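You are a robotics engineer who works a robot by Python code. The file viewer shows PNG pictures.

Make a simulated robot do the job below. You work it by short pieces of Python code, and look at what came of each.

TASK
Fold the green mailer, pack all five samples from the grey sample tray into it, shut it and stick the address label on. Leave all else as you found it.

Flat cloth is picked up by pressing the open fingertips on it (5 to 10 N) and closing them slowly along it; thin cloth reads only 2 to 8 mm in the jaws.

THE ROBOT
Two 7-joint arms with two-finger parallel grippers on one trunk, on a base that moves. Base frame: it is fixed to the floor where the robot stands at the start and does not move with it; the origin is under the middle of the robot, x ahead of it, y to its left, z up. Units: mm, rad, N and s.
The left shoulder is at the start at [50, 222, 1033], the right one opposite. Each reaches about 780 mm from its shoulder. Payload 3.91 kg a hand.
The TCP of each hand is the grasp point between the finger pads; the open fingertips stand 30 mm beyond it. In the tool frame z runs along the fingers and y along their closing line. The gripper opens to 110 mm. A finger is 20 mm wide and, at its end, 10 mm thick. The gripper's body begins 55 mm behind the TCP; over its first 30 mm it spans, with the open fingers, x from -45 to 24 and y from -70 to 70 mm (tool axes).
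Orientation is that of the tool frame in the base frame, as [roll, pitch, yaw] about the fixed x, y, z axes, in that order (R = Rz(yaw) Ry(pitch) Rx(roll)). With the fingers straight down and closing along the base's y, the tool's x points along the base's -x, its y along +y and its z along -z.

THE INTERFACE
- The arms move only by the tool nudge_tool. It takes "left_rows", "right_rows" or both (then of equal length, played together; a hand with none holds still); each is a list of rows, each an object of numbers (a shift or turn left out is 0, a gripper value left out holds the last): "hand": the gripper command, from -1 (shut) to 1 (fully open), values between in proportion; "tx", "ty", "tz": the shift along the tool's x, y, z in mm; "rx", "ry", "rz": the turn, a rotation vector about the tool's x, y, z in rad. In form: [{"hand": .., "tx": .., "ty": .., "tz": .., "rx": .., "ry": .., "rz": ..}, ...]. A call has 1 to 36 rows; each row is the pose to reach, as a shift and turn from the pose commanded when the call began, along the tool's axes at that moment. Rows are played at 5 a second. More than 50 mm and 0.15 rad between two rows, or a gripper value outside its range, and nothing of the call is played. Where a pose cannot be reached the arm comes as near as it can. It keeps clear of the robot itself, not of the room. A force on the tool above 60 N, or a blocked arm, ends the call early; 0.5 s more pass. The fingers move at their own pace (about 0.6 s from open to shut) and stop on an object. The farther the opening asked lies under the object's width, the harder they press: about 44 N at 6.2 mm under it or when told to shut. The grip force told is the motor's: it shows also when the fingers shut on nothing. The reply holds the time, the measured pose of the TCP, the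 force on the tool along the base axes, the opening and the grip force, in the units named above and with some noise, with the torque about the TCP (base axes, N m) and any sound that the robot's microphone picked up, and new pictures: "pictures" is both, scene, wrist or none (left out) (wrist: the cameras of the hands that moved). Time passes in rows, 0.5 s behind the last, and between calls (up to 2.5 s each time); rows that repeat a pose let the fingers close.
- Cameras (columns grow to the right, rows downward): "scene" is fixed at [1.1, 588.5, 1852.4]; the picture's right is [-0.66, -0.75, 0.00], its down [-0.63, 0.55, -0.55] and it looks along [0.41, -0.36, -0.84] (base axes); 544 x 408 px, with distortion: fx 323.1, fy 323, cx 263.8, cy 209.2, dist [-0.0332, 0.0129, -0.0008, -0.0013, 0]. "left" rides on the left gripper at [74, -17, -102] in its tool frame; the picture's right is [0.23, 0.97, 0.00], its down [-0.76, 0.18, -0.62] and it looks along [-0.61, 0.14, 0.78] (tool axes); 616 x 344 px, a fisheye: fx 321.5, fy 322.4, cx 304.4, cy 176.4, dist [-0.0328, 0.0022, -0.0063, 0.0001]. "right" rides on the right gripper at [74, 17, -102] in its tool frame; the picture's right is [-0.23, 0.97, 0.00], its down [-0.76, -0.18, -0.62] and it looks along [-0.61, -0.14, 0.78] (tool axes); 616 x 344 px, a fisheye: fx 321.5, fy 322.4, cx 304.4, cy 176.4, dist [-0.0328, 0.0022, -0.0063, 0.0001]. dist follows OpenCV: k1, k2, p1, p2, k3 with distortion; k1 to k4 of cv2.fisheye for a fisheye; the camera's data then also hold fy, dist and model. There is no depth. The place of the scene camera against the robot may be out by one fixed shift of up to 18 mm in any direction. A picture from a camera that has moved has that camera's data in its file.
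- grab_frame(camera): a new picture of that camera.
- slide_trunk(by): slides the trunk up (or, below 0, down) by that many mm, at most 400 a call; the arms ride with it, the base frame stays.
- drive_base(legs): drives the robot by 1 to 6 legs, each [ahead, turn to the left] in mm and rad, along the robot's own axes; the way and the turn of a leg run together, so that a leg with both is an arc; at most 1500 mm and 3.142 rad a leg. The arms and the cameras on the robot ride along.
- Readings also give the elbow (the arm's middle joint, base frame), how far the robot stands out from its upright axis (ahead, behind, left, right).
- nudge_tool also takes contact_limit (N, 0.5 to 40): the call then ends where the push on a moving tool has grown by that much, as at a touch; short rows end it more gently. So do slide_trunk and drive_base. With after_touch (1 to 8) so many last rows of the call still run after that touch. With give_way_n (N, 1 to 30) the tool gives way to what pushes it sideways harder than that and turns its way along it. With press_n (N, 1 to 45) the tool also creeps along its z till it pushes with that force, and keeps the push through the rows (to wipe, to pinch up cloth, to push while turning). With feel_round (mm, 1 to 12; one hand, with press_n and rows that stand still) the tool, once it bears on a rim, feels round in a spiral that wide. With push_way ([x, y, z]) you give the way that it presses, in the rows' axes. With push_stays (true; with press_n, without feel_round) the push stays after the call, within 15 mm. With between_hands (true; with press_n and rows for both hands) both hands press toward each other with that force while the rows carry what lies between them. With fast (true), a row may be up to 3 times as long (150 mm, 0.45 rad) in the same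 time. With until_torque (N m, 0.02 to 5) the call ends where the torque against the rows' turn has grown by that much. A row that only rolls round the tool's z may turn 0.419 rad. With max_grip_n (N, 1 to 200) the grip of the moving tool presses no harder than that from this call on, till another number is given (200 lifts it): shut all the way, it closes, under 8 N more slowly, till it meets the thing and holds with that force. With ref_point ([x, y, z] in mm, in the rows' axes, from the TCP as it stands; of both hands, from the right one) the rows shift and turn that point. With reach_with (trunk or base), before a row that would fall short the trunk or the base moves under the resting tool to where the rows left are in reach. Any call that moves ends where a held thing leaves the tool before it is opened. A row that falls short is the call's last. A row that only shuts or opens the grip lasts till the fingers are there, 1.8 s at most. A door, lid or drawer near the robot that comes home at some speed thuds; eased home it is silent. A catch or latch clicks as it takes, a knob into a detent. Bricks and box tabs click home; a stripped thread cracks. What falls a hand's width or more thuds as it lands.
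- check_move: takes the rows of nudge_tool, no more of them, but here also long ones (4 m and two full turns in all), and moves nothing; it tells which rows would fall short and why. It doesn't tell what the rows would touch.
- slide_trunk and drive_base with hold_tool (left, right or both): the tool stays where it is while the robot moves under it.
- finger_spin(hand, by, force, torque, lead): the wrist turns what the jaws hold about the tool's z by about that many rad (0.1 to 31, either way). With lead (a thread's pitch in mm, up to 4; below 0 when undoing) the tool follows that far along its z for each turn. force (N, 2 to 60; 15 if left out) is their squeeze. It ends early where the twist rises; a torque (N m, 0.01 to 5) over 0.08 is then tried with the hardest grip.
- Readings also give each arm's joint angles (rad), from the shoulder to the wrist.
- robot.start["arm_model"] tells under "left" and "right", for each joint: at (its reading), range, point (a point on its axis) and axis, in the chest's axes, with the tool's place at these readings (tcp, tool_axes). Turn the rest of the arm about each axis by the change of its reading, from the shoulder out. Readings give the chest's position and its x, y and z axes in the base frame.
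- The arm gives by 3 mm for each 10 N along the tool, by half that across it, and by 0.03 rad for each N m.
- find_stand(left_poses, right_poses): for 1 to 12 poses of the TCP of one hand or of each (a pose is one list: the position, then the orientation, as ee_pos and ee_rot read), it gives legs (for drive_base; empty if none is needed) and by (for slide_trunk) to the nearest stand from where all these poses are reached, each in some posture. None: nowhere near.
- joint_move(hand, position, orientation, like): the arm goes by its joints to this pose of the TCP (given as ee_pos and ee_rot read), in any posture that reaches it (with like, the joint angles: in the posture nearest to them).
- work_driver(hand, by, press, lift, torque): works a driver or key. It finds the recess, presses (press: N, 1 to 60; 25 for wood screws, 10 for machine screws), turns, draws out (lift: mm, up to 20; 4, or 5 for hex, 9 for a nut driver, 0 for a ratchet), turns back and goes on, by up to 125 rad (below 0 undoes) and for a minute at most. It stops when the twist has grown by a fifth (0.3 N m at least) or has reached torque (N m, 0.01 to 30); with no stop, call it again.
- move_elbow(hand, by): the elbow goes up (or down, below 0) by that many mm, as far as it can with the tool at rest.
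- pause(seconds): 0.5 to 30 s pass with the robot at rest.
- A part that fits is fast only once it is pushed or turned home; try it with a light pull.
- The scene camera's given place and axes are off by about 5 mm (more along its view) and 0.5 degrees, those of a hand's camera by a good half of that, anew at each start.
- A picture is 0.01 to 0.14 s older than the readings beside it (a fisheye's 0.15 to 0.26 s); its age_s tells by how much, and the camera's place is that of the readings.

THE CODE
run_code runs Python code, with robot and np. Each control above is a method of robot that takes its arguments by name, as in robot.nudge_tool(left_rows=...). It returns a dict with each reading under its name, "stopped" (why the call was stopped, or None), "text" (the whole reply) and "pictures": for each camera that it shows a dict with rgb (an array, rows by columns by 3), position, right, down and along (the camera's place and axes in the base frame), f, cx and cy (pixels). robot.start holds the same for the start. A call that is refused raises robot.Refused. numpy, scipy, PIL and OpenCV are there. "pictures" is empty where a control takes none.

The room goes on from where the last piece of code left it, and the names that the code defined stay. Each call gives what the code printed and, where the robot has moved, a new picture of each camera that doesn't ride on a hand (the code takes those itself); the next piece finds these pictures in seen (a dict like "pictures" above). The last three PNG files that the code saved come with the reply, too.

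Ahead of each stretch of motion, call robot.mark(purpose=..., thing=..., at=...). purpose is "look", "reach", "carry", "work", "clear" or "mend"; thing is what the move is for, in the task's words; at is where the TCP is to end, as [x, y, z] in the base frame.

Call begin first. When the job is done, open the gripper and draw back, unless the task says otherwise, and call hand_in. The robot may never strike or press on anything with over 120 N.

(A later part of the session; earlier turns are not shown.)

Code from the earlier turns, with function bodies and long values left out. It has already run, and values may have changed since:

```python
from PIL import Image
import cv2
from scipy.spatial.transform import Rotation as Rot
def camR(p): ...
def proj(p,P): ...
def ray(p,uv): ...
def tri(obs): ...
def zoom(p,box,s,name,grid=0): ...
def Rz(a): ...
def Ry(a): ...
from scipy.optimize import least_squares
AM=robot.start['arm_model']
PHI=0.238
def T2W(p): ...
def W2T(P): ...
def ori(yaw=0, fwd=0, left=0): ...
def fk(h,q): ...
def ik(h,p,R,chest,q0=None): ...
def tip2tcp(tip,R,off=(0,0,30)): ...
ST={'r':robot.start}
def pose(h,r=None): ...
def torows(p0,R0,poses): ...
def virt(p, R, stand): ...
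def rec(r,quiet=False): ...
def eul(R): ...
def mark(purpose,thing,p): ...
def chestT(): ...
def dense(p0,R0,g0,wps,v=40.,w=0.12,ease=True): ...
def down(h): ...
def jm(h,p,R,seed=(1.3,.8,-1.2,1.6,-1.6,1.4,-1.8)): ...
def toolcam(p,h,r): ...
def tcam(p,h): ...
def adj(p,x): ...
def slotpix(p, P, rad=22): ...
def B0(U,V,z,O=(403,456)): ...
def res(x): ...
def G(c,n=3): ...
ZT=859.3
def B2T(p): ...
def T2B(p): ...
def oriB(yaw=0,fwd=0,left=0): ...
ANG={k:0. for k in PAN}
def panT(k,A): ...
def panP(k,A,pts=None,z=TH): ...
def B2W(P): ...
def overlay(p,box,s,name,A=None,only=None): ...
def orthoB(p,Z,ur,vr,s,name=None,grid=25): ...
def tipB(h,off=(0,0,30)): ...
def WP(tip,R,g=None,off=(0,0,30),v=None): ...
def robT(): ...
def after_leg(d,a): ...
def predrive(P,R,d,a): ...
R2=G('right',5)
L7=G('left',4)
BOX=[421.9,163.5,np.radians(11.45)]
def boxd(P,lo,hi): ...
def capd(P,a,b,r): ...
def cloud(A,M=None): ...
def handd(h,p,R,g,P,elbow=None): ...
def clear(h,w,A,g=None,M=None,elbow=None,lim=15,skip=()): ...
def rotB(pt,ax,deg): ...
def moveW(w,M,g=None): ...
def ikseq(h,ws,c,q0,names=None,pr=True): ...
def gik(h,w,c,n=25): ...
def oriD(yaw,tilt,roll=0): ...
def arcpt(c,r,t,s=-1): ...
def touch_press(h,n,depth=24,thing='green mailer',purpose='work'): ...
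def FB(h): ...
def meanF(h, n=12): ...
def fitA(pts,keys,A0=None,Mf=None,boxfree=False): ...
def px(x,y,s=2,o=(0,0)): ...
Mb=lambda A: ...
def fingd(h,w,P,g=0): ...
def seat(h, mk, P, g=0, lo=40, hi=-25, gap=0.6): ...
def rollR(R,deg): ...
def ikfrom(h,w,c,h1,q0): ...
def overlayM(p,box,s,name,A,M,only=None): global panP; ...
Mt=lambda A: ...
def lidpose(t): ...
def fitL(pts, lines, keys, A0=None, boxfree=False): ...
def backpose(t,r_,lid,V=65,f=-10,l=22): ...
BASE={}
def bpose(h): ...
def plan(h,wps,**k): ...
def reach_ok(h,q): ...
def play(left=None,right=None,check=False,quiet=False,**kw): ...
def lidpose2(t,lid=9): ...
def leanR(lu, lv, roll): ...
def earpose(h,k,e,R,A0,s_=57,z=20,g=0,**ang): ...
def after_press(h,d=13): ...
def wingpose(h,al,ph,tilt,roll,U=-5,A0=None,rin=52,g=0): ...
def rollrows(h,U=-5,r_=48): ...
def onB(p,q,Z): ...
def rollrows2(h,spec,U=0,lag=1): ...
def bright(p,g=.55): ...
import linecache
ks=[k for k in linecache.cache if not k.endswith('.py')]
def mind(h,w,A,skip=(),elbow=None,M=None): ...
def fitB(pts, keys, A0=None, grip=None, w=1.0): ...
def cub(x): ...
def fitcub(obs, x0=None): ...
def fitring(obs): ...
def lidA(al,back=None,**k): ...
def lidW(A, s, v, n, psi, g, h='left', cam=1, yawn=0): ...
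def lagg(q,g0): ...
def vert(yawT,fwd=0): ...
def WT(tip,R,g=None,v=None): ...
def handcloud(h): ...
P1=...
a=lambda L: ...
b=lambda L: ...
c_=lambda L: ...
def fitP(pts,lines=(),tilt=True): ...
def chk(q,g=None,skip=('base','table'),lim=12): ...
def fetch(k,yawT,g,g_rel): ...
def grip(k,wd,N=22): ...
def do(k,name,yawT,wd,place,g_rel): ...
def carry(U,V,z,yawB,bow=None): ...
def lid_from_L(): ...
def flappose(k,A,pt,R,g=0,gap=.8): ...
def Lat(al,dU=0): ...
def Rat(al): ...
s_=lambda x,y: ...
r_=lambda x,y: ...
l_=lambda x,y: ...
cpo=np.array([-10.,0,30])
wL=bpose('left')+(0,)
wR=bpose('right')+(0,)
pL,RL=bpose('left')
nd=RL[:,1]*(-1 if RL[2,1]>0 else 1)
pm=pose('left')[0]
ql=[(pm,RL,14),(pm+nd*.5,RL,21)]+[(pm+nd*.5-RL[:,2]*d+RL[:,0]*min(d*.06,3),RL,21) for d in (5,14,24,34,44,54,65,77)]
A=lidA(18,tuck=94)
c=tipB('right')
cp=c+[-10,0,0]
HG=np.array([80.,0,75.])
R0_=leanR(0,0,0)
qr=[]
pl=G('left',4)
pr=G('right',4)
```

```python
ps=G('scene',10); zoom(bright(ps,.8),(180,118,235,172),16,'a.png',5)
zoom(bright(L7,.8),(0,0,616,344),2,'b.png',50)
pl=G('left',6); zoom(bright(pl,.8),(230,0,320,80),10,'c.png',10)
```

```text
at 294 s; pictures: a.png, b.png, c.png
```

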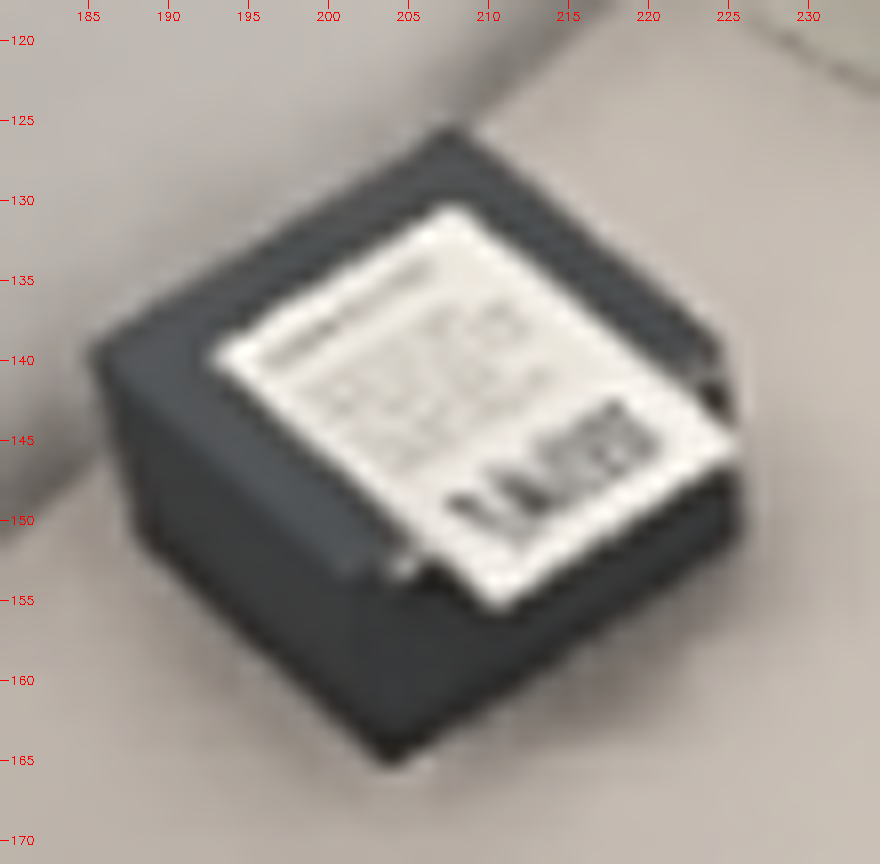

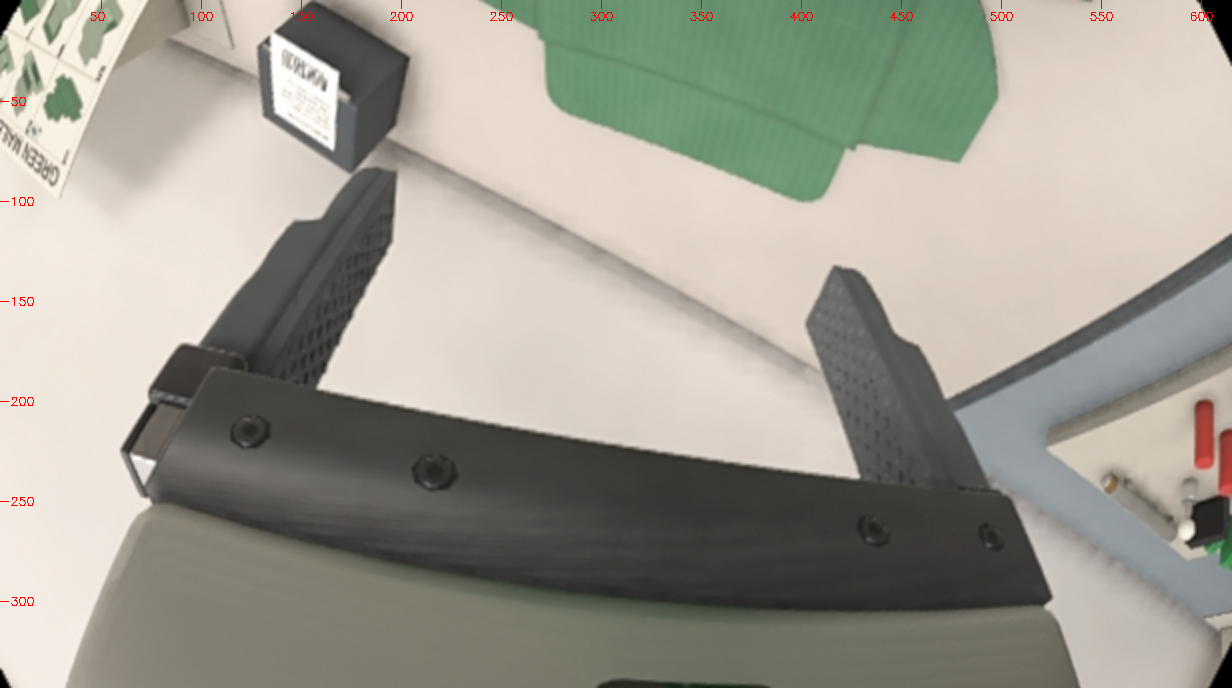

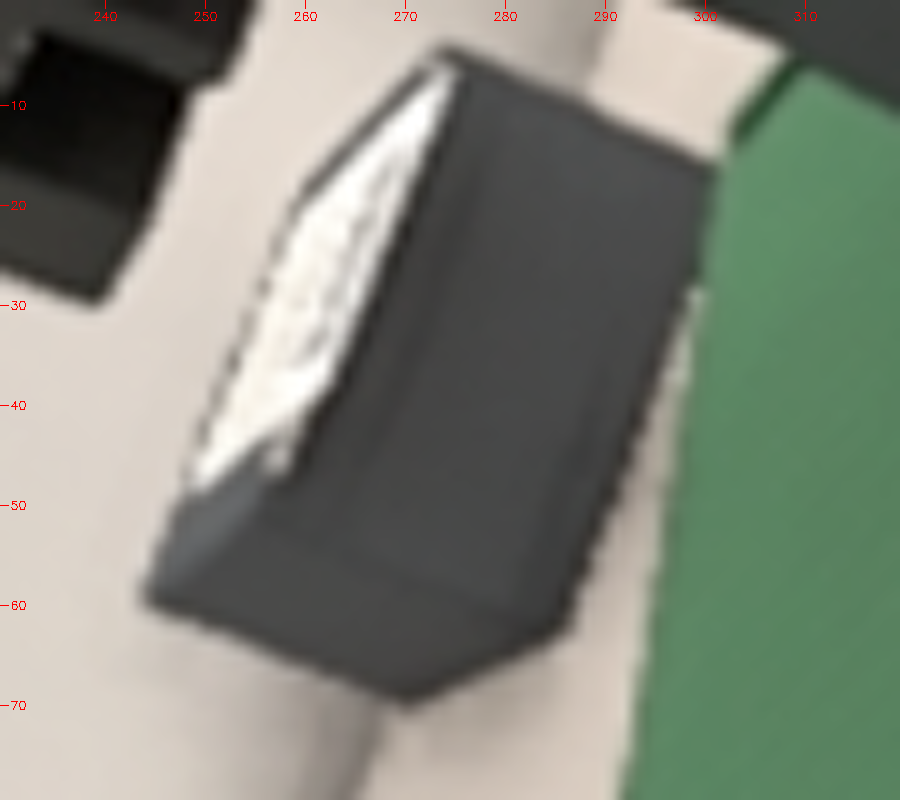

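```python
s_=lambda x,y:px(x,y,16,(180,118)); l_=lambda x,y:px(x,y,10,(230,0))
LB={}
for nm,a_,b_,c2 in (('FL',(207,358),(335,151),(193,492)),('FR',(452,200),(273,106),(298,212)),('NR',(742,445),(271,33),(455,65)),('NL',(500,612),(339,72),(330,385))):
    X,e=tri([(ps,s_(*a_)),(L7,px(*b_)),(pl,l_(*c2))]); LB[nm]=W2T(X); print(nm,LB[nm].round(1),X.round(1),e)
print([round(np.linalg.norm(LB[a_]-LB[b_]),1) for a_,b_ in (('FL','FR'),('NL','NR'),('FL','NL'),('FR','NR'))])
for nm,a_,b_,c2 in (('topFL',(85,352),(352,174),(140,600)),('botNL',(390,770),(410,58),(575,628)),('botFL',(137,540),(388,138),(408,708))):
    X,e=tri([(ps,s_(*a_)),(L7,px(*b_)),(pl,l_(*c2))]); print(nm,W2T(X).round(1),X.round(1),e)
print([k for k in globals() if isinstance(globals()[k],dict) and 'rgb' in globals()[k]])
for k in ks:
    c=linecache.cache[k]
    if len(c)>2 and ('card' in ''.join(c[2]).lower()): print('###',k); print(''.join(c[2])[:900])
```

```text
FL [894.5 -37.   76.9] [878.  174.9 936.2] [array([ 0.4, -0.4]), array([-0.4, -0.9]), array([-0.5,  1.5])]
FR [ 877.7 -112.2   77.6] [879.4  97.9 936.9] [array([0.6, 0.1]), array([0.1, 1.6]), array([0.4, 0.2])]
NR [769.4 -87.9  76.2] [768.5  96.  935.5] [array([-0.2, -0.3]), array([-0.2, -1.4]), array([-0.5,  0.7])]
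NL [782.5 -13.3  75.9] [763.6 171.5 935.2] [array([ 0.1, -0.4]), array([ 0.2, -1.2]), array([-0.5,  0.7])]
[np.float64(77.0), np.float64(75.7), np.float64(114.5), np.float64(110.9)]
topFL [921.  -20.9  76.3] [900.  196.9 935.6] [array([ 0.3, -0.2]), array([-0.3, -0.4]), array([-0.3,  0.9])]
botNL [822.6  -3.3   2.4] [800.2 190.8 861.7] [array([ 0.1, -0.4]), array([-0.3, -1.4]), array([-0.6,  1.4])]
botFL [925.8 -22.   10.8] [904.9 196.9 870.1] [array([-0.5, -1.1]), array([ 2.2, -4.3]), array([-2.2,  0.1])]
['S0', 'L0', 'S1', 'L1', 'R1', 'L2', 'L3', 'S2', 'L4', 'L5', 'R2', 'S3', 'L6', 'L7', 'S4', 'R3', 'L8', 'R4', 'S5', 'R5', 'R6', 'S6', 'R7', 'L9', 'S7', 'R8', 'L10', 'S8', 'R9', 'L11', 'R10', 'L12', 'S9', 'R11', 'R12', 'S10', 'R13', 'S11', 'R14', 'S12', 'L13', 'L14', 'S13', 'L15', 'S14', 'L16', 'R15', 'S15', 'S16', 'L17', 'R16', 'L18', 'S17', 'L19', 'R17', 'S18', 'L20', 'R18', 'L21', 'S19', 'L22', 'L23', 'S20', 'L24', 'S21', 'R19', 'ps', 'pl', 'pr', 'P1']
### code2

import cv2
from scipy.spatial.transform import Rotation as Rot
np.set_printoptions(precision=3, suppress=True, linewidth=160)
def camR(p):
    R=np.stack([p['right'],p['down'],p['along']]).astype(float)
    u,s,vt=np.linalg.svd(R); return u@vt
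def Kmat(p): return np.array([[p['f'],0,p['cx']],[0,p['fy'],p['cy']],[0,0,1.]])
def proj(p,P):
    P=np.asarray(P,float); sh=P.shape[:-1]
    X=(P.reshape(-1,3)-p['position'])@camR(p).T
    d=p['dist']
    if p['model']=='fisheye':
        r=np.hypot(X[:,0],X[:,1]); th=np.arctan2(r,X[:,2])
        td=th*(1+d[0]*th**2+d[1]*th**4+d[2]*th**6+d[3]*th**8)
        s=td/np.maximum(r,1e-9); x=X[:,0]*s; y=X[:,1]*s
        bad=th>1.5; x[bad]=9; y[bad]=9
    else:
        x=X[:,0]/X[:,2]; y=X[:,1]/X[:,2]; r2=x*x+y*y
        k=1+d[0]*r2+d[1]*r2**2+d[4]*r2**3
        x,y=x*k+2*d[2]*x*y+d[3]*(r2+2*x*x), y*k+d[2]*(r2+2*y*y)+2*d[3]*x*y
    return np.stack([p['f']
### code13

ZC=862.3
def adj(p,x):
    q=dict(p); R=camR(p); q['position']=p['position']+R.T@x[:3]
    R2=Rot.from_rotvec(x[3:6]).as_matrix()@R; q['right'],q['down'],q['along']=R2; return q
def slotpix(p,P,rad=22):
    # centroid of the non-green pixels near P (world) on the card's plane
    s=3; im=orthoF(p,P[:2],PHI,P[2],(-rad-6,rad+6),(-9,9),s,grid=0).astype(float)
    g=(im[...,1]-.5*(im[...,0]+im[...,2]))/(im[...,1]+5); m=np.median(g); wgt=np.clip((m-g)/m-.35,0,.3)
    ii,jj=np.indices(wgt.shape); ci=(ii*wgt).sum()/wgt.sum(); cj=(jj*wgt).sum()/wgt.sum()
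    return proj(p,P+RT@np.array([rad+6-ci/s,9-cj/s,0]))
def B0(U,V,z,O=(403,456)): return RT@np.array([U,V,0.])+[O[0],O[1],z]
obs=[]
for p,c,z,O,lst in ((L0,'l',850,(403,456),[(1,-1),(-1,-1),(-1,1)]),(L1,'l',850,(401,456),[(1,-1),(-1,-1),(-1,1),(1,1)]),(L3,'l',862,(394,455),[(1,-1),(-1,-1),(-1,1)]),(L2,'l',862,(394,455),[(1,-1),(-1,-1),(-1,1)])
at 294 s; pictures: none, as the robot has not moved
```

```python
zoom(bright(P1,.9),(465,0,585,125),7,'a.png'); zoom(bright(R2,.9),(65,205,145,262),12,'b.png')
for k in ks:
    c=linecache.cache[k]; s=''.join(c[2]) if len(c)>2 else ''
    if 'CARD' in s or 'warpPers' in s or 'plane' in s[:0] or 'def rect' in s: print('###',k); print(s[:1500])
zoom(G('scene',10),(225,50,315,140),10,'c.png')
```

```text
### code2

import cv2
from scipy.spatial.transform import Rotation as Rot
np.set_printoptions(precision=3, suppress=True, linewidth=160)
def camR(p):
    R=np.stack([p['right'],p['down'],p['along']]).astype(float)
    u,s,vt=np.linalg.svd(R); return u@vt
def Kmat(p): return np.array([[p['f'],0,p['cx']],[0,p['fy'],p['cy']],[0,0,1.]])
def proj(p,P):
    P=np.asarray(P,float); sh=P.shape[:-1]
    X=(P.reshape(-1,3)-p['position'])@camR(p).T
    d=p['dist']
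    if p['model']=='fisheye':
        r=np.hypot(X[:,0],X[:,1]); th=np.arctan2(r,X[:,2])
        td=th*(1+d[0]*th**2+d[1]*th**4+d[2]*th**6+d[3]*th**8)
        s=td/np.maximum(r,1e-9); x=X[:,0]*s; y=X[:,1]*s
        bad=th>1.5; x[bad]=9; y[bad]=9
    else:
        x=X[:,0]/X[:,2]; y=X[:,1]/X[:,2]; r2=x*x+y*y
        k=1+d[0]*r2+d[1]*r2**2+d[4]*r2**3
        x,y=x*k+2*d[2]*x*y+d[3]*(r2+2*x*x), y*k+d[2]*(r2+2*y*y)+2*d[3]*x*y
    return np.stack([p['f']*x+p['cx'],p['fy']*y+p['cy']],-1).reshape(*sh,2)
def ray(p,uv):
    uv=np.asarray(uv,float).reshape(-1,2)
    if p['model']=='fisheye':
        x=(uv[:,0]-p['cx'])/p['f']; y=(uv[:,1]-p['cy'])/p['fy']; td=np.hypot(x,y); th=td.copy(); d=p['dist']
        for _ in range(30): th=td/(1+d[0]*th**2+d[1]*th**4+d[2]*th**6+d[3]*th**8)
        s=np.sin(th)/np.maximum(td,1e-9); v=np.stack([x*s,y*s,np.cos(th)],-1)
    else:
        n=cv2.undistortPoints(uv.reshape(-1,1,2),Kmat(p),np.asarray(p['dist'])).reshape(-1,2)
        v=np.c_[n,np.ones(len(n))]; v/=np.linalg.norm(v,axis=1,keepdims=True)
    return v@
at 294 s; pictures: a.png, b.png, c.png
```

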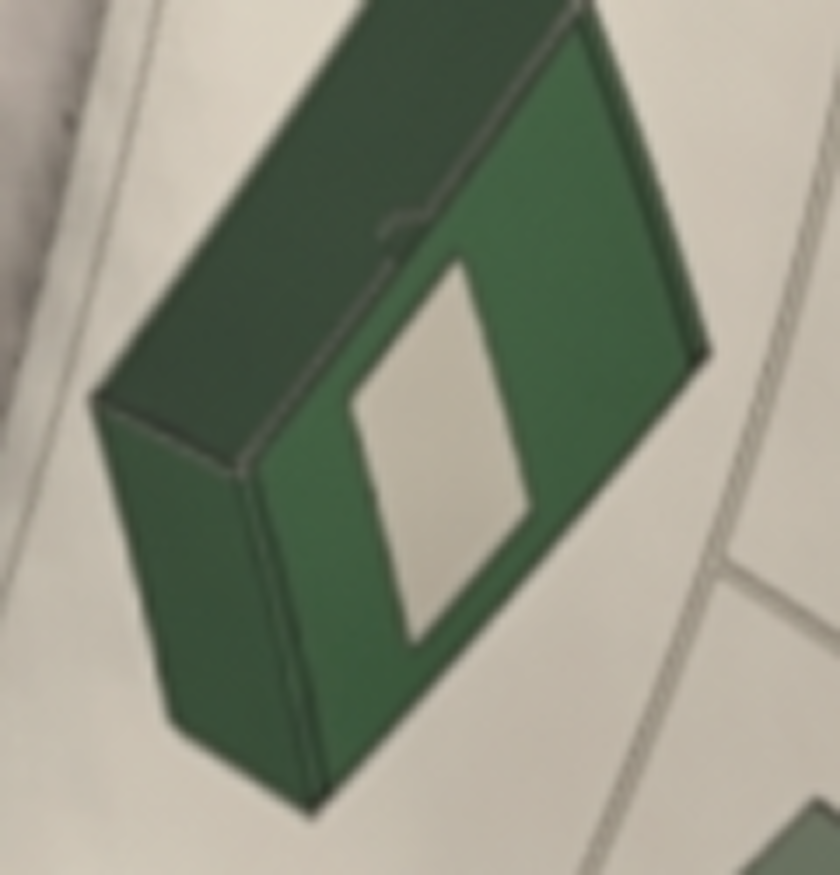

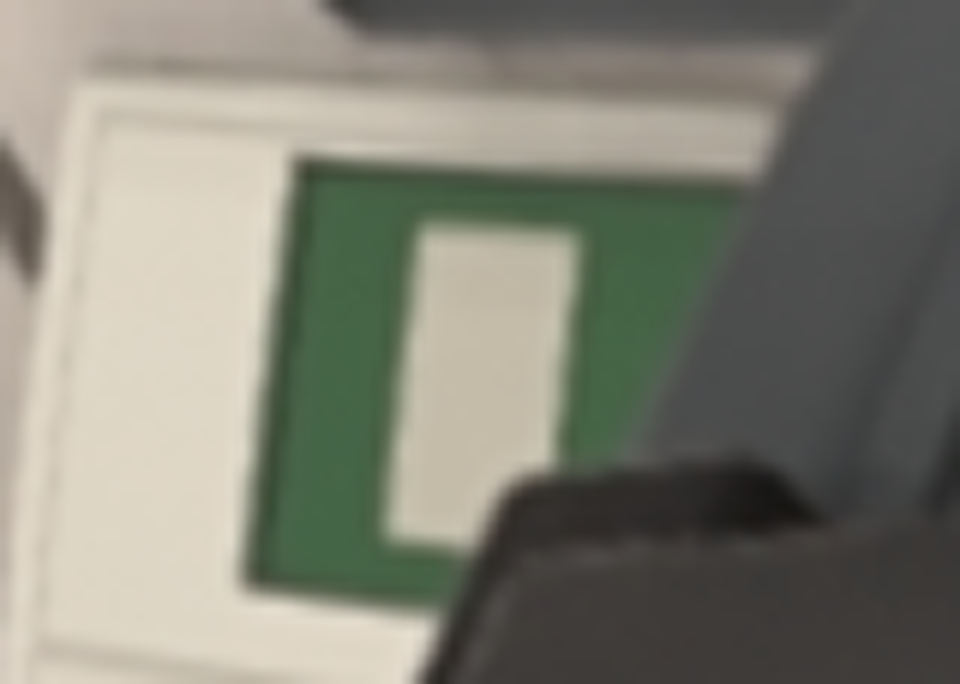

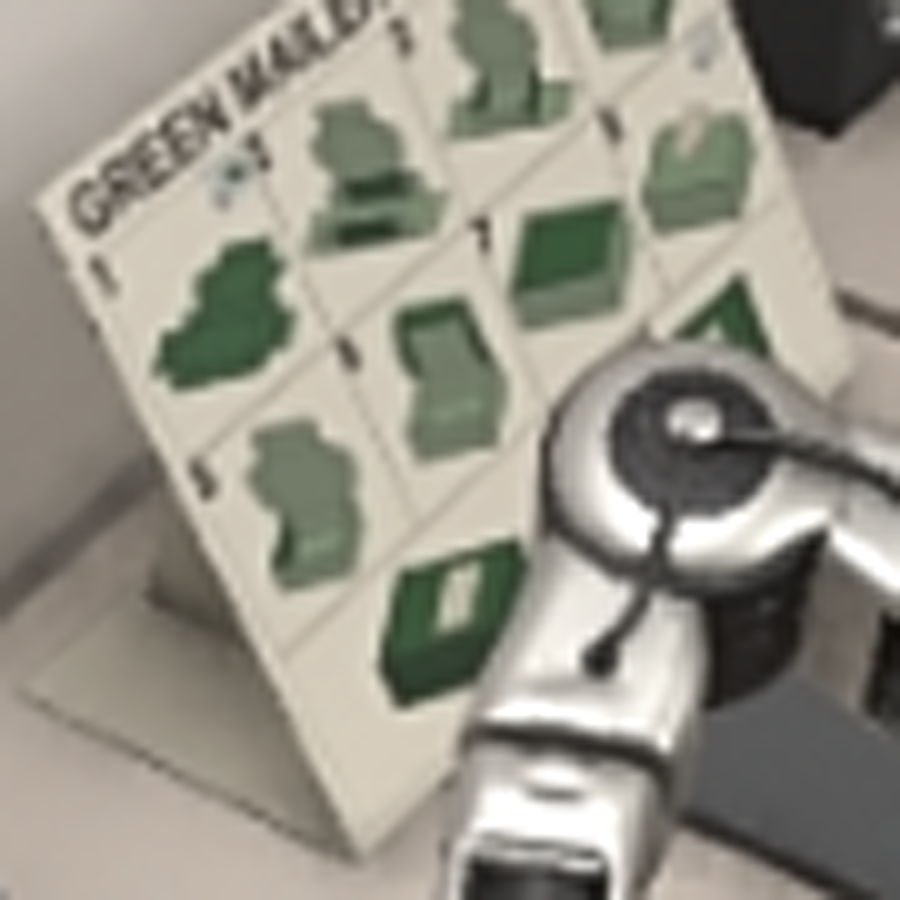

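```python
def und(p,q):
    v=ray(p,np.array(q))@camR(p).T; return (v[:,:2]/v[:,2:]).astype(np.float32)
a=lambda L:[px(x,y,7,(465,0)) for x,y in L]
Hm=cv2.getPerspectiveTransform(und(P1,a([(240,470),(316,817),(712,352),(584,-8)])),np.float32([(-80,-126),(80,-126),(80,126),(-80,126)]))
Q=cv2.perspectiveTransform(und(P1,a([(349,402),(460,255),(533,510),(412,650),(412,240)]))[None],Hm)[0]; print(Q.round(1),Q[:4].mean(0))
# can the right arm take the label with a level hand and lay it on the lid?
def levelR(yawT,pitch,cam):
    # fingers point along yawT (table frame), pitch deg downward; jaws close vertically; cam=+1: camera on the left
    z=np.array([np.cos(np.radians(pitch)),0,-np.sin(np.radians(pitch))]); x=np.array([0,cam,0.]); return Rz(np.radians(yawT))@np.c_[x,np.cross(z,x),z]
yl=-np.degrees(PHI); h1=robT()[1]; qn=np.array(ST['r']['right_joint angles'])
for cam in (1,-1):
  for pit in (0,12,25):
    out=[]
    for nm,w in (('grab',WT((792,-55,77),levelR(yl,pit,cam),0)),('pull',WT((690,-30,100),levelR(yl,pit,cam),0)),('lay',WP((-45,-25,88),levelR(np.degrees(BOX[2]),pit,cam),0))):
        best=None
        for sd in (qn,[1.2,.8,-1.5,1.6,-1.5,0,-1.5],[.3,.6,-.5,1.6,-.5,-.5,0],[.3,.6,-.5,1.6,1,.5,0]):
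            q,er,el=ikfrom('right',w,chestT(),h1,np.array(sd))
            if best is None or er<best[1]-.5: best=(q,er,el)
        out.append(f'{nm} {best[1]:.0f} {best[0].round(1)} {best[2].round()}')
    print(cam,pit,' | '.join(out))
```

```text
[[-54.2 -58.8]
 [-53.8  19.3]
 [ 59.3  19.2]
 [ 58.3 -57.9]
 [-80.   -2.2]] [  2.394 -19.564]
1 0 grab 0 [ 0.8  0.4 -1.3  1.3 -0.7 -1.4 -2.9] [ 447. -244.  167.] | pull 0 [ 0.8  0.5 -1.5  1.7 -0.7 -1.7 -3. ] [ 443. -257.  166.] | lay 0 [-0.8 -0.4 -0.6  1.9  0.4  0.4  0.5] [   4. -133.  158.]
1 12 grab 0 [ 1.6  0.2 -2.5  1.4 -2.8  1.4  0.9] [ 517. -182.  341.] | pull 0 [ 1.6  0.2 -2.3  1.8 -2.8  1.8  0.9] [ 518. -184.  346.] | lay 0 [-0.4  0.  -1.1  2.1 -1.4 -1.   2.7] [ 123. -214.   73.]
1 25 grab 0 [ 1.5  0.4 -2.1  1.5 -2.8  1.3  0.5] [ 513. -240.  320.] | pull 0 [ 1.5  0.4 -2.   1.8 -2.8  1.7  0.6] [ 513. -241.  322.] | lay 0 [-0.6 -0.2 -0.9  2.2 -1.3 -0.9  2.2] [  44. -150.  118.]
-1 0 grab 0 [ 0.5  0.2 -0.7  1.3 -1.1 -1.1  0. ] [ 375. -207.  100.] | pull 0 [ 0.2  0.2 -0.7  1.7 -1.2 -1.2 -0.2] [ 313. -215.   72.] | lay 0 [-0.   0.2 -1.4  2.  -1.5 -1.3 -0.2] [ 230. -239.   59.]
-1 12 grab 0 [ 1.6  0.2 -2.5  1.4 -2.8  1.4 -2.2] [ 517. -173.  347.] | pull 0 [ 1.7  0.1 -2.5  1.8 -2.6  1.7 -2.1] [ 513. -148.  378.] | lay 0 [-0.1  0.1 -1.2  2.1 -1.3 -1.3 -0.4] [ 196. -228.   59.]
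-1 25 grab 0 [ 1.7  0.2 -2.5  1.5 -2.6  1.2 -2.3] [ 516. -183.  384.] | pull 0 [ 1.9  0.1 -2.5  1.8 -2.5  1.5 -2.2] [ 508. -158.  422.] | lay 0 [-0.2  0.  -1.2  2.2 -1.1 -1.4 -0.7] [ 171. -199.   60.]
at 294 s; pictures: none, as the robot has not moved
```

```python
LC0=(LB['NR']+LB['NL'])/2; ul=Rz(np.radians(yl))@[1,0,0]; print(LC0,yl)
def labR(yawT,dl,pitch,cam=1):
    # label axis along yawT, pitched down; hand turned by dl to the left in the label's plane
    return Rz(np.radians(yawT))@Ry(np.radians(pitch))@Rz(np.radians(dl))@levelR(0,0,cam)
yb=np.degrees(BOX[2]); hd=Rz(h1)@[1,0,0]
def poses(dl,cam=1):
    g=LC0+ul*16
    return [WT(g-Rz(np.radians(yl+dl))@[50,0,0]+[0,0,6],labR(yl,dl,6,cam),30),WT(g,labR(yl,dl,6,cam),0),WT(g-ul*60+[0,0,45],labR(yl,dl,2,cam),0),WP((-20,-70,140),labR(yb-8,dl,6,cam),0),WP((-38,-20,92),labR(yb,dl,9,cam),0),WP((-75,-50,96),labR(yb,dl,9,cam),20)]
lo,hi=np.array(AM['right']['range']).T
for dl in (20,35,50):
  for back,dz in ((0,0),(100,0),(180,0),(100,-80),(0,-80)):
    ch=chestT()-hd*back+[0,0,dz]; q=np.array([1.5,.6,-2,1.6,-2,1.2,0.3]); out=[]; 
    for w in poses(dl):
        q,er,el=ikfrom('right',w,ch,h1,q); out.append((er,np.minimum(q-lo,hi-q).min(),el[2],q.copy(),el))
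    print(dl,back,dz,'err',[round(o[0]) for o in out],'marg',[round(float(o[1]),2) for o in out],'elZ',[round(o[2]) for o in out],out[1][3].round(1),out[4][3].round(1))
```

```text
[775.966 -50.614  76.057] -13.636395524113592
20 0 0 err [65, 64, 59, 29, 42, 53] marg [0.05, 0.05, 0.05, 0.05, 0.05, 0.05] elZ [375, 364, 395, 428, 372, 385] [ 1.7  0.2 -2.5  1.5 -2.8  1.3  0.9] [ 1.7 -0.4 -2.5  2.3 -2.8  2.   1.1]
20 100 0 err [55, 49, 52, 34, 45, 49] marg [0.05, 0.05, 0.05, 0.05, 0.05, 0.05] elZ [352, 317, 374, 433, 407, 403] [ 1.5  0.1 -2.5  0.9 -2.8  0.9  0.8] [ 1.8 -0.3 -2.5  2.1 -2.8  1.7  1.1]
20 180 0 err [40, 33, 46, 46, 57, 62] marg [0.05, 0.05, 0.05, 0.05, 0.05, 0.05] elZ [282, 236, 236, 439, 412, 420] [ 1.2 -0.  -2.5  0.1 -2.8  0.3  0.7] [ 1.8 -0.2 -2.5  1.8 -2.8  1.4  1. ]
20 100 -80 err [42, 38, 38, 10, 18, 20] marg [0.05, 0.05, 0.05, 0.05, 0.05, 0.05] elZ [334, 306, 353, 434, 405, 404] [ 1.7  0.2 -2.5  1.2 -2.8  0.9  0.8] [ 2.1 -0.3 -2.5  2.2 -2.8  1.6  1.3]
20 0 -80 err [50, 50, 43, 24, 12, 48] marg [0.05, 0.05, 0.05, 0.05, 0.05, 0.05] elZ [357, 345, 377, 407, 363, 354] [ 1.9  0.3 -2.5  1.7 -2.8  1.3  0.8] [ 2.  -0.4 -2.4  2.4 -2.8  2.   1.2]
35 0 0 err [0, 0, 0, 0, 0, 0] marg [0.05, 0.06, 0.05, 0.05, 0.11, 0.14] elZ [64, 74, 59, 101, 94, 119] [ 0.2  0.2 -0.1  1.5 -2.8  0.2 -1.6] [-0.6  0.1 -0.5  2.3 -2.7  0.4 -2.1]
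35 100 0 err [0, 0, 0, 0, 0, 0] marg [0.05, 0.09, 0.05, 0.05, 0.15, 0.19] elZ [97, 129, 88, 60, 59, 69] [ 0.6  0.2 -0.3  0.9 -2.8  0.  -1.5] [-0.2  0.  -0.5  2.1 -2.7  0.5 -1.9]
35 180 0 err [0, 22, 0, 0, 0, 0] marg [0.05, 0.05, 0.05, 0.05, 0.17, 0.2] elZ [163, 230, 146, 59, 61, 61] [ 1.1  0.1 -0.7  0.1 -2.8 -0.3 -1.1] [ 0.1  0.1 -0.5  1.8 -2.7  0.4 -1.8]
35 100 -80 err [0, 0, 0, 2, 0, 0] marg [0.05, 0.09, 0.05, 0.05, 0.11, 0.1] elZ [20, 48, 18, -3, -5, -4] [ 0.6  0.2 -0.2  1.2 -2.8  0.3 -1.6] [-0.2 -0.3 -0.3  2.3 -2.7  0.9 -2.2]
35 0 -80 err [0, 0, 0, 38, 7, 35] marg [0.05, 0.05, 0.05, 0.05, 0.05, 0.05] elZ [-15, -4, -12, 21, 24, 31] [ 0.3  0.1 -0.   1.7 -2.8  0.5 -1.7] [-0.6 -0.1 -0.5  2.5 -2.8  0.6 -2.2]
50 0 0 err [0, 0, 0, 0, 0, 0] marg [0.05, 0.05, 0.05, 0.05, 0.1, 0.09] elZ [140, 141, 115, 99, 94, 124] [ 0.4  0.7 -0.6  1.4 -2.8 -0.1 -1. ] [-0.2  0.5 -0.7  2.2 -2.8  0.2 -1.6]
50 100 0 err [0, 0, 0, 0, 0, 0] marg [0.28, 0.22, 0.07, 0.05, 0.11, 0.09] elZ [180, 196, 153, 106, 108, 121] [ 0.9  0.5 -1.1  0.8 -2.6 -0.3 -0.9] [ 0.2  0.6 -0.9  2.  -2.8  0.2 -1.3]
50 180 0 err [2, 38, 0, 0, 0, 0] marg [0.1, 0.1, 0.66, 0.62, 0.6, 0.57] elZ [224, 233, 235, 289, 263, 270] [ 1.2  0.2 -1.8  0.1 -2.2 -0.5 -0.7] [ 1.2  0.6 -2.   1.7 -1.2 -0.5 -2.1]
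50 100 -80 err [0, 0, 0, 0, 0, 0] marg [0.05, 0.05, 0.05, 0.05, 0.1, 0.08] elZ [127, 138, 105, 48, 43, 55] [ 1.   0.6 -1.1  1.1 -2.8 -0.1 -0.7] [ 0.4  0.6 -0.8  2.2 -2.8  0.4 -1.1]
50 0 -80 err [0, 0, 0, 30, 0, 26] marg [0.05, 0.07, 0.05, 0.05, 0.05, 0.05] elZ [91, 89, 59, 19, 7, 42] [ 0.5  0.8 -0.6  1.6 -2.8  0.1 -0.9] [-0.1  0.5 -0.7  2.5 -2.8  0.5 -1.4]
at 294 s; pictures: none, as the robot has not moved
```

```python
def ikz(w,c,h1,q0,ez,h='right'):
    m=AM[h]; lo,hi=np.array(m['range']).T; Rl_=Rz(-h1); p=Rl_@(w[0]-c); R=Rl_@w[1]
    def f(q):
        pp,RR,js=fk(h,q); return np.r_[pp-p,200*Rot.from_matrix(RR@R.T).as_rotvec(),.02*(js[3][2]+c[2]-ez)]
    s=least_squares(f,np.clip(q0,lo+.061,hi-.061),bounds=(lo+.06,hi-.06),max_nfev=60)
    return s.x,np.linalg.norm(s.fun[:6]),Rz(h1)@fk(h,s.x)[2][3]+c
for dl in (10,25):
  for back in (0,130):
    ch=chestT()-hd*back
    for cam in (1,-1):
      P_=poses(dl,cam)
      for br,sd in (('+',[1.5,.5,-2,1.6,-2.2,1.0,.5 if cam==1 else -2.3]),('-',[1.2,.5,-1.6,1.6,-.3,-1.0,-2.6 if cam==1 else .3]),('-b',[1.2,.5,-1.6,1.6,.3,-1.0,2.8])):
        if br=='-b' and cam==-1: continue
        t=''
        for i in (1,4):
            q,er,el=ikz(P_[i],ch,h1,np.array(sd),250); t+=f' | e{er:.0f} {q.round(1)} el{el.round()}'
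        print(dl,back,cam,br,t)
```

```text
10 0 1 +  | e37 [ 1.6  0.2 -2.5  1.4 -2.8  1.4  0.9] el[ 517. -174.  347.] | e34 [ 1.7 -0.3 -2.5  2.2 -2.8  1.9  1.1] el[462. -22. 362.]
10 0 1 -  | e0 [ 1.2  0.5 -1.9  1.5 -0.3 -1.3 -2.6] el[ 489. -272.  250.] | e3 [ 0.9  0.2 -2.1  2.1 -0.7 -1.9 -2.9] el[ 451. -175.  168.]
10 0 1 -b  | e0 [ 0.4  0.3 -0.6  1.5 -0.9 -0.8  2.9] el[ 356. -231.   91.] | e0 [ 0.3  0.3 -1.6  2.1 -1.1 -1.5  2.9] el[ 333. -250.   84.]
10 0 -1 +  | e37 [ 1.6  0.2 -2.5  1.4 -2.8  1.4 -2.3] el[ 517. -174.  347.] | e34 [ 1.7 -0.3 -2.5  2.2 -2.8  1.9 -2. ] el[462. -22. 362.]
10 0 -1 -  | e0 [ 1.2  0.5 -1.9  1.5 -0.3 -1.3  0.5] el[ 489. -272.  250.] | e0 [ 0.9  0.2 -2.1  2.1 -0.7 -1.9  0.2] el[ 448. -177.  163.]
10 130 1 +  | e15 [ 1.2 -0.1 -2.5  0.1 -2.8  0.6  0.7] el[ 339. -123.  221.] | e25 [ 1.7 -0.3 -2.5  1.9 -2.8  1.7  1.1] el[344. -68. 387.]
10 130 1 -  | e0 [ 1.2  0.1 -2.1  0.5 -0.1 -0.8 -2.4] el[ 368. -177.  250.] | e0 [ 1.2  0.2 -2.1  1.9 -0.4 -1.6 -2.7] el[ 372. -204.  250.]
10 130 1 -b  | e14 [ 0.8 -0.2  0.2  0.7 -1.6 -0.3  2.9] el[ 294. -127.  158.] | e0 [ 0.5  0.3 -1.3  1.9 -0.8 -1.2  2.9] el[ 244. -267.  100.]
10 130 -1 +  | e15 [ 1.2 -0.1 -2.5  0.1 -2.8  0.6 -2.4] el[ 339. -123.  221.] | e24 [ 1.7 -0.3 -2.5  1.9 -2.8  1.7 -2.1] el[344. -68. 387.]
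10 130 -1 -  | e0 [ 1.2  0.1 -2.1  0.5 -0.1 -0.8  0.7] el[ 368. -177.  250.] | e0 [ 1.2  0.2 -2.1  1.9 -0.4 -1.6  0.5] el[ 372. -204.  250.]
25 0 1 +  | e79 [ 1.7  0.3 -2.5  1.5 -2.8  1.2  0.8] el[ 518. -196.  373.] | e56 [ 1.7 -0.3 -2.4  2.3 -2.8  1.9  1.1] el[460. -22. 386.]
25 0 1 -  | e0 [ 1.1  0.7 -1.8  1.5 -0.6 -1.  -2.5] el[ 471. -319.  250.] | e0 [ 1.3  0.1 -2.4  2.2 -0.6 -1.9 -2.6] el[ 496. -157.  250.]
25 0 1 -b  | e0 [ 0.3  0.4 -0.6  1.5 -0.8 -0.5  2.9] el[ 354. -282.  102.] | e0 [ 0.2  0.5 -1.4  2.2 -1.  -1.1  2.9] el[ 316. -312.   97.]
25 0 -1 +  | e79 [ 1.7  0.3 -2.5  1.5 -2.8  1.2 -2.3] el[ 518. -196.  373.] | e56 [ 1.7 -0.3 -2.4  2.3 -2.8  1.9 -2. ] el[460. -22. 386.]
25 0 -1 -  | e0 [ 1.1  0.7 -1.8  1.5 -0.6 -1.   0.6] el[ 471. -319.  250.] | e0 [ 1.3  0.1 -2.4  2.2 -0.6 -1.9  0.5] el[ 496. -157.  250.]
25 130 1 +  | e51 [ 1.2 -0.1 -2.5  0.1 -2.8  0.4  0.7] el[ 349. -136.  231.] | e66 [ 1.9 -0.3 -2.5  2.  -2.8  1.5  1.1] el[338. -71. 423.]
25 130 1 -  | e0 [ 1.2  0.3 -2.   0.7 -0.6 -0.6 -2.2] el[ 373. -234.  250.] | e0 [ 1.2  0.4 -2.1  2.  -0.6 -1.3 -2.7] el[ 370. -267.  250.]
25 130 1 -b  | e0 [ 1.  -0.3  1.2  0.7 -2.   0.4  2.5] el[306. -90. 196.] | e0 [ 0.5  0.5 -1.2  2.  -0.7 -0.8  2.9] el[ 245. -315.  113.]
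25 130 -1 +  | e51 [ 1.2 -0.1 -2.5  0.1 -2.8  0.4 -2.5] el[ 349. -136.  231.] | e66 [ 1.9 -0.3 -2.5  2.  -2.8  1.5 -2. ] el[338. -71. 423.]
25 130 -1 -  | e0 [ 1.2  0.3 -2.   0.7 -0.6 -0.6  0.9] el[ 373. -234.  250.] | e0 [ 1.2  0.4 -2.1  2.  -0.6 -1.3  0.5] el[ 370. -268.  250.]
at 294 s; pictures: none, as the robot has not moved
```

```python
DL=24; CAM=-1
DP=np.array(np.meshgrid(np.linspace(797,905,12),np.linspace(72,198,12),np.linspace(ZT+1,ZT+77,8))).reshape(3,-1).T; DP=np.array([W2T(p) for p in DP])
g=LC0+ul*16; Rl=labR(yl,DL,6,CAM)
pre=WT(g-Rl[:,2]*95+[0,0,42],labR(yl,DL,14,CAM),40); print((pre[0]+pre[1]@[0,0,30]).round())
qE,er,el=ikz(pre,chestT(),h1,np.array([1.1,.7,-1.8,1.5,-.6,-1,.6]),255); print(qE.round(2),er,el.round())
def simj(wS,qE,ch):
    qS,_,_=ikfrom('right',wS,ch,h1,np.array(ST['r']['right_joint angles']))
    for f in np.linspace(0,1,11):
        p,R,js=fk('right',qS+(qE-qS)*f); p=Rz(h1)@p+ch; R=Rz(h1)@R; el=Rz(h1)@js[3]+ch
        print(round(f,1),(p+R@[0,0,30]).round(),R[:,2].round(2),clear('right',(p,R,40),ANG,elbow=el,lim=25),{a:round(b) for a,b in handd('right',p,R,40,DP,el).items() if b<25})
simj(WP((-35,-25,135),leanR(6,3,-6),20),qE,chestT())
```

```text
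[699. -72. 127.]
[ 1.01  0.96 -1.58  2.07 -0.37 -1.19  0.28] 3.2909820453126223e-13 [ 429. -384.  255.]
0.0 [439. 113. 135.] [ 0.09  0.08 -0.99]  {}
0.1 [399. 143. 133.] [-0.17  0.28 -0.94]  {}
0.2 [375. 173. 151.] [-0.35  0.5  -0.79]  {}
0.3 [374. 200. 181.] [-0.41  0.7  -0.58]  {}
0.4 [400. 218. 213.] [-0.35  0.87 -0.35]  {}
0.5 [448. 220. 238.] [-0.17  0.97 -0.15]  {}
0.6 [512. 203. 247.] [ 0.1   1.   -0.02]  {}
0.7 [580. 164. 238.] [0.39 0.92 0.03]  {}
0.8 [640. 103. 211.] [ 0.66  0.75 -0.  ]  {}
0.9 [682.  22. 171.] [ 0.86  0.5  -0.1 ]  {}
1.0 [699. -72. 127.] [ 0.96  0.19 -0.22]  {}
at 294 s; pictures: none, as the robot has not moved
```

```python
wS=WP((10,-150,140),leanR(8,32,-40),30)
simj(wS,qE,chestT())
p0,R0=bpose('right'); c=tipB('right')
qr=dense(p0,R0,0,[WP((c[0],c[1],84),leanR(0,0,0),0,v=12),WP((-38,-25,118),leanR(2,5,-6),8),wS],v=36,w=.13)
print(len(qr),[clear('right',w,ANG,lim=10) for w in qr],reach_ok('right',qr))
```

```text
0.0 [517.   6. 140.] [-0.04  0.54 -0.84]  {}
0.1 [509.  44. 156.] [-0.07  0.71 -0.7 ]  {}
0.2 [511.  74. 177.] [-0.06  0.84 -0.54]  {}
0.3 [525.  94. 198.] [ 0.02  0.93 -0.37]  {}
0.4 [548. 102. 216.] [ 0.14  0.97 -0.22]  {}
0.5 [580.  99. 227.] [ 0.29  0.95 -0.1 ]  {}
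0.6 [615.  84. 227.] [ 0.47  0.88 -0.03]  {}
0.7 [648.  58. 216.] [ 0.64  0.76 -0.01]  {}
0.8 [676.  22. 194.] [ 0.8   0.6  -0.05]  {}
0.9 [694. -22. 163.] [ 0.91  0.41 -0.12]  {}
1.0 [699. -72. 127.] [ 0.96  0.19 -0.22]  {}
10 ['f+/lid:-2 f-/lid:-2', '', '', '', '', '', '', '', '', ''] True
at 294 s; pictures: scene
```

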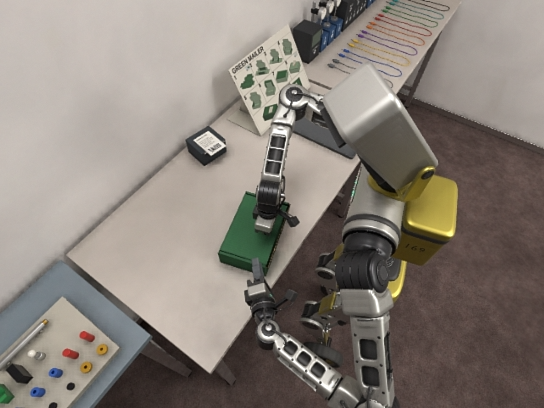

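```python
pl_shut=pl
mark('reach','address label',WT(g,Rl)[0])
play(right=qr)
pl=G('left',5); pr=G('right',4); ps=G('scene',6)
a_=zoom(bright(pl_shut,.7),(270,0,500,230),3,'a.png'); b_=zoom(bright(pl,.7),(270,0,500,230),3,'a.png'); Image.fromarray(np.hstack([a_,b_])).save('a.png')
overlay(bright(pr,.7),(0,0,616,344),2,'b.png',ANG,['lid','front','outR','outL'])
overlay(bright(ps,.8),(190,160,330,300),7,'c.png',ANG,['lid','front','outR','outL','back'])
```

```text
t 297.0 stopped: None
  left tip [377.9 258.  117. ] z [ 0.68 -0.72 -0.16] F [ 0.6 -0.1 -0.5] gap 20.8 0.1 q [-0.74  0.82  0.26  2.23 -0.93  0.74 -2.84]
  right tip [517.1   5.9 142.4] z [-0.03  0.54 -0.84] F [ 0.2 -0.   0.4] gap 30.0 0.1 q [ 1.62  1.02 -1.73  2.15 -1.44  0.9  -1.47]
  > right joints allow a turn about the tool's z of: [4.712, -1.396]
  > stops so far: 1, the hardest at 62 N
at 297 s; pictures: scene, a.png, b.png, c.png
```

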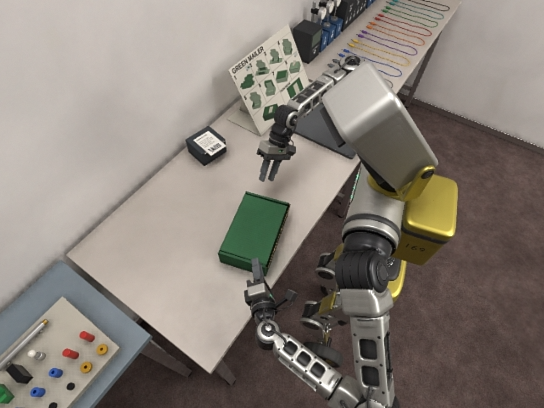

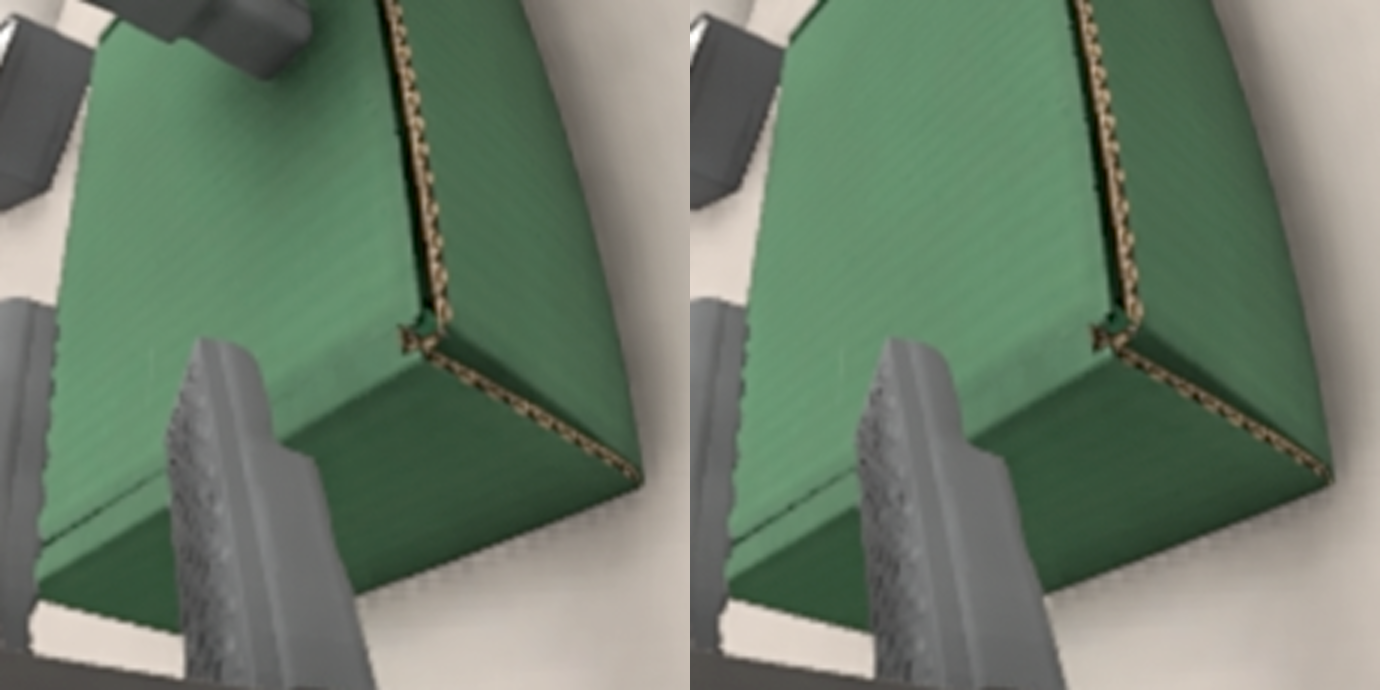

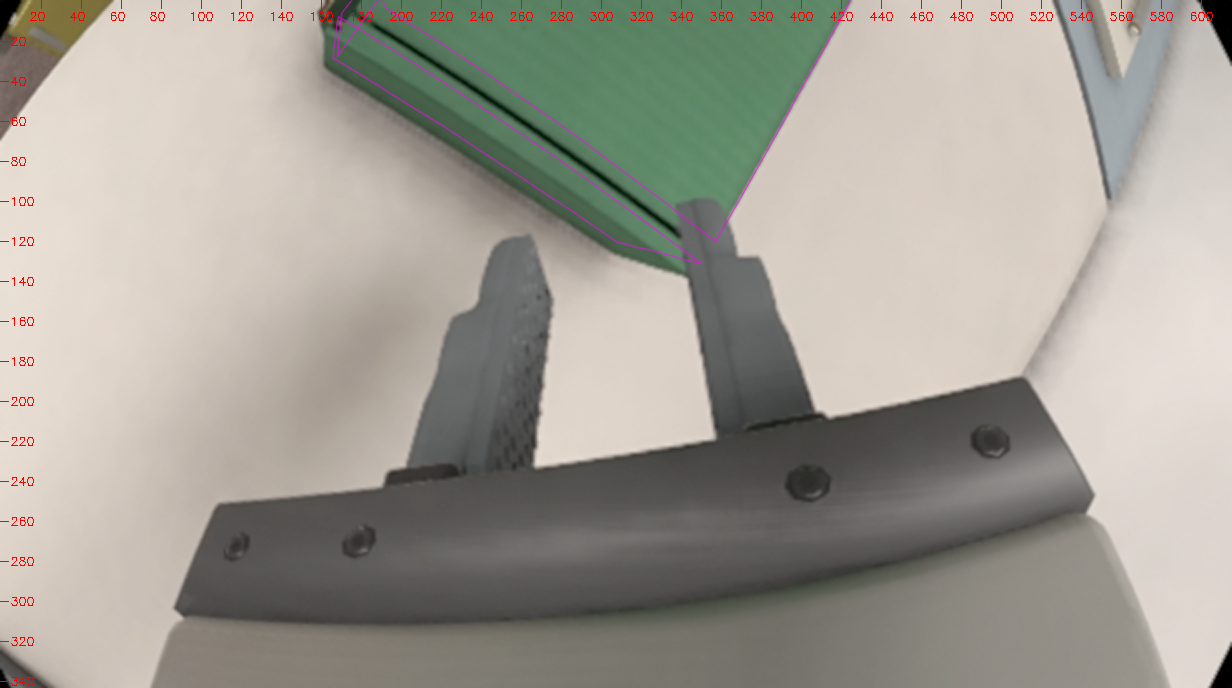

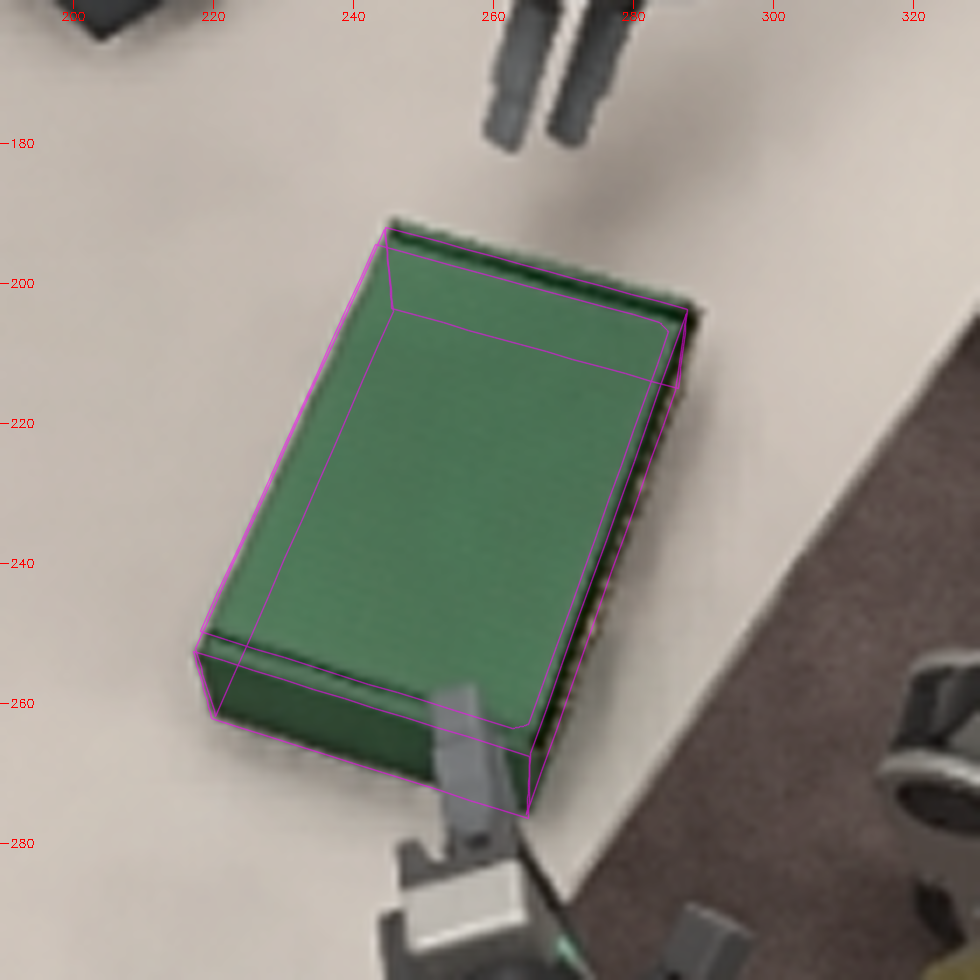

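```python
r=rec(robot.joint_move(hand='right',position=T2W(pre[0]).tolist(),orientation=eul(pre[1]),like=qE.tolist())); BASE.pop('right',None)
print(W2T(r['right_elbow']).round())
P2=G('right',5); zoom(bright(P2,.8),(0,0,616,344),2,'a.png',50)
print({k:proj(P2,T2W(v)[None])[0].round(1) for k,v in LB.items()})
```

```text
t 300.2 stopped: None
  left tip [378.  258.2 116.9] z [ 0.68 -0.72 -0.16] F [ 0.3  1.4 -0.3] gap 20.8 0.1 q [-0.74  0.83  0.27  2.24 -0.93  0.74 -2.84]
  right tip [697.8 -71.5 126.8] z [ 0.96  0.18 -0.22] F [-0.7 -0.4  0.8] gap 30.0 0.1 q [ 0.95  0.97 -1.51  2.08 -0.38 -1.19  0.25]
  > stops so far: 1, the hardest at 62 N
[ 423. -385.  249.]
{'FL': array([308.1,  25.9]), 'FR': array([289.6, -36.7]), 'NR': array([341.1,  15. ]), 'NL': array([355.9,  94.7])}
at 300 s; pictures: scene, a.png
```

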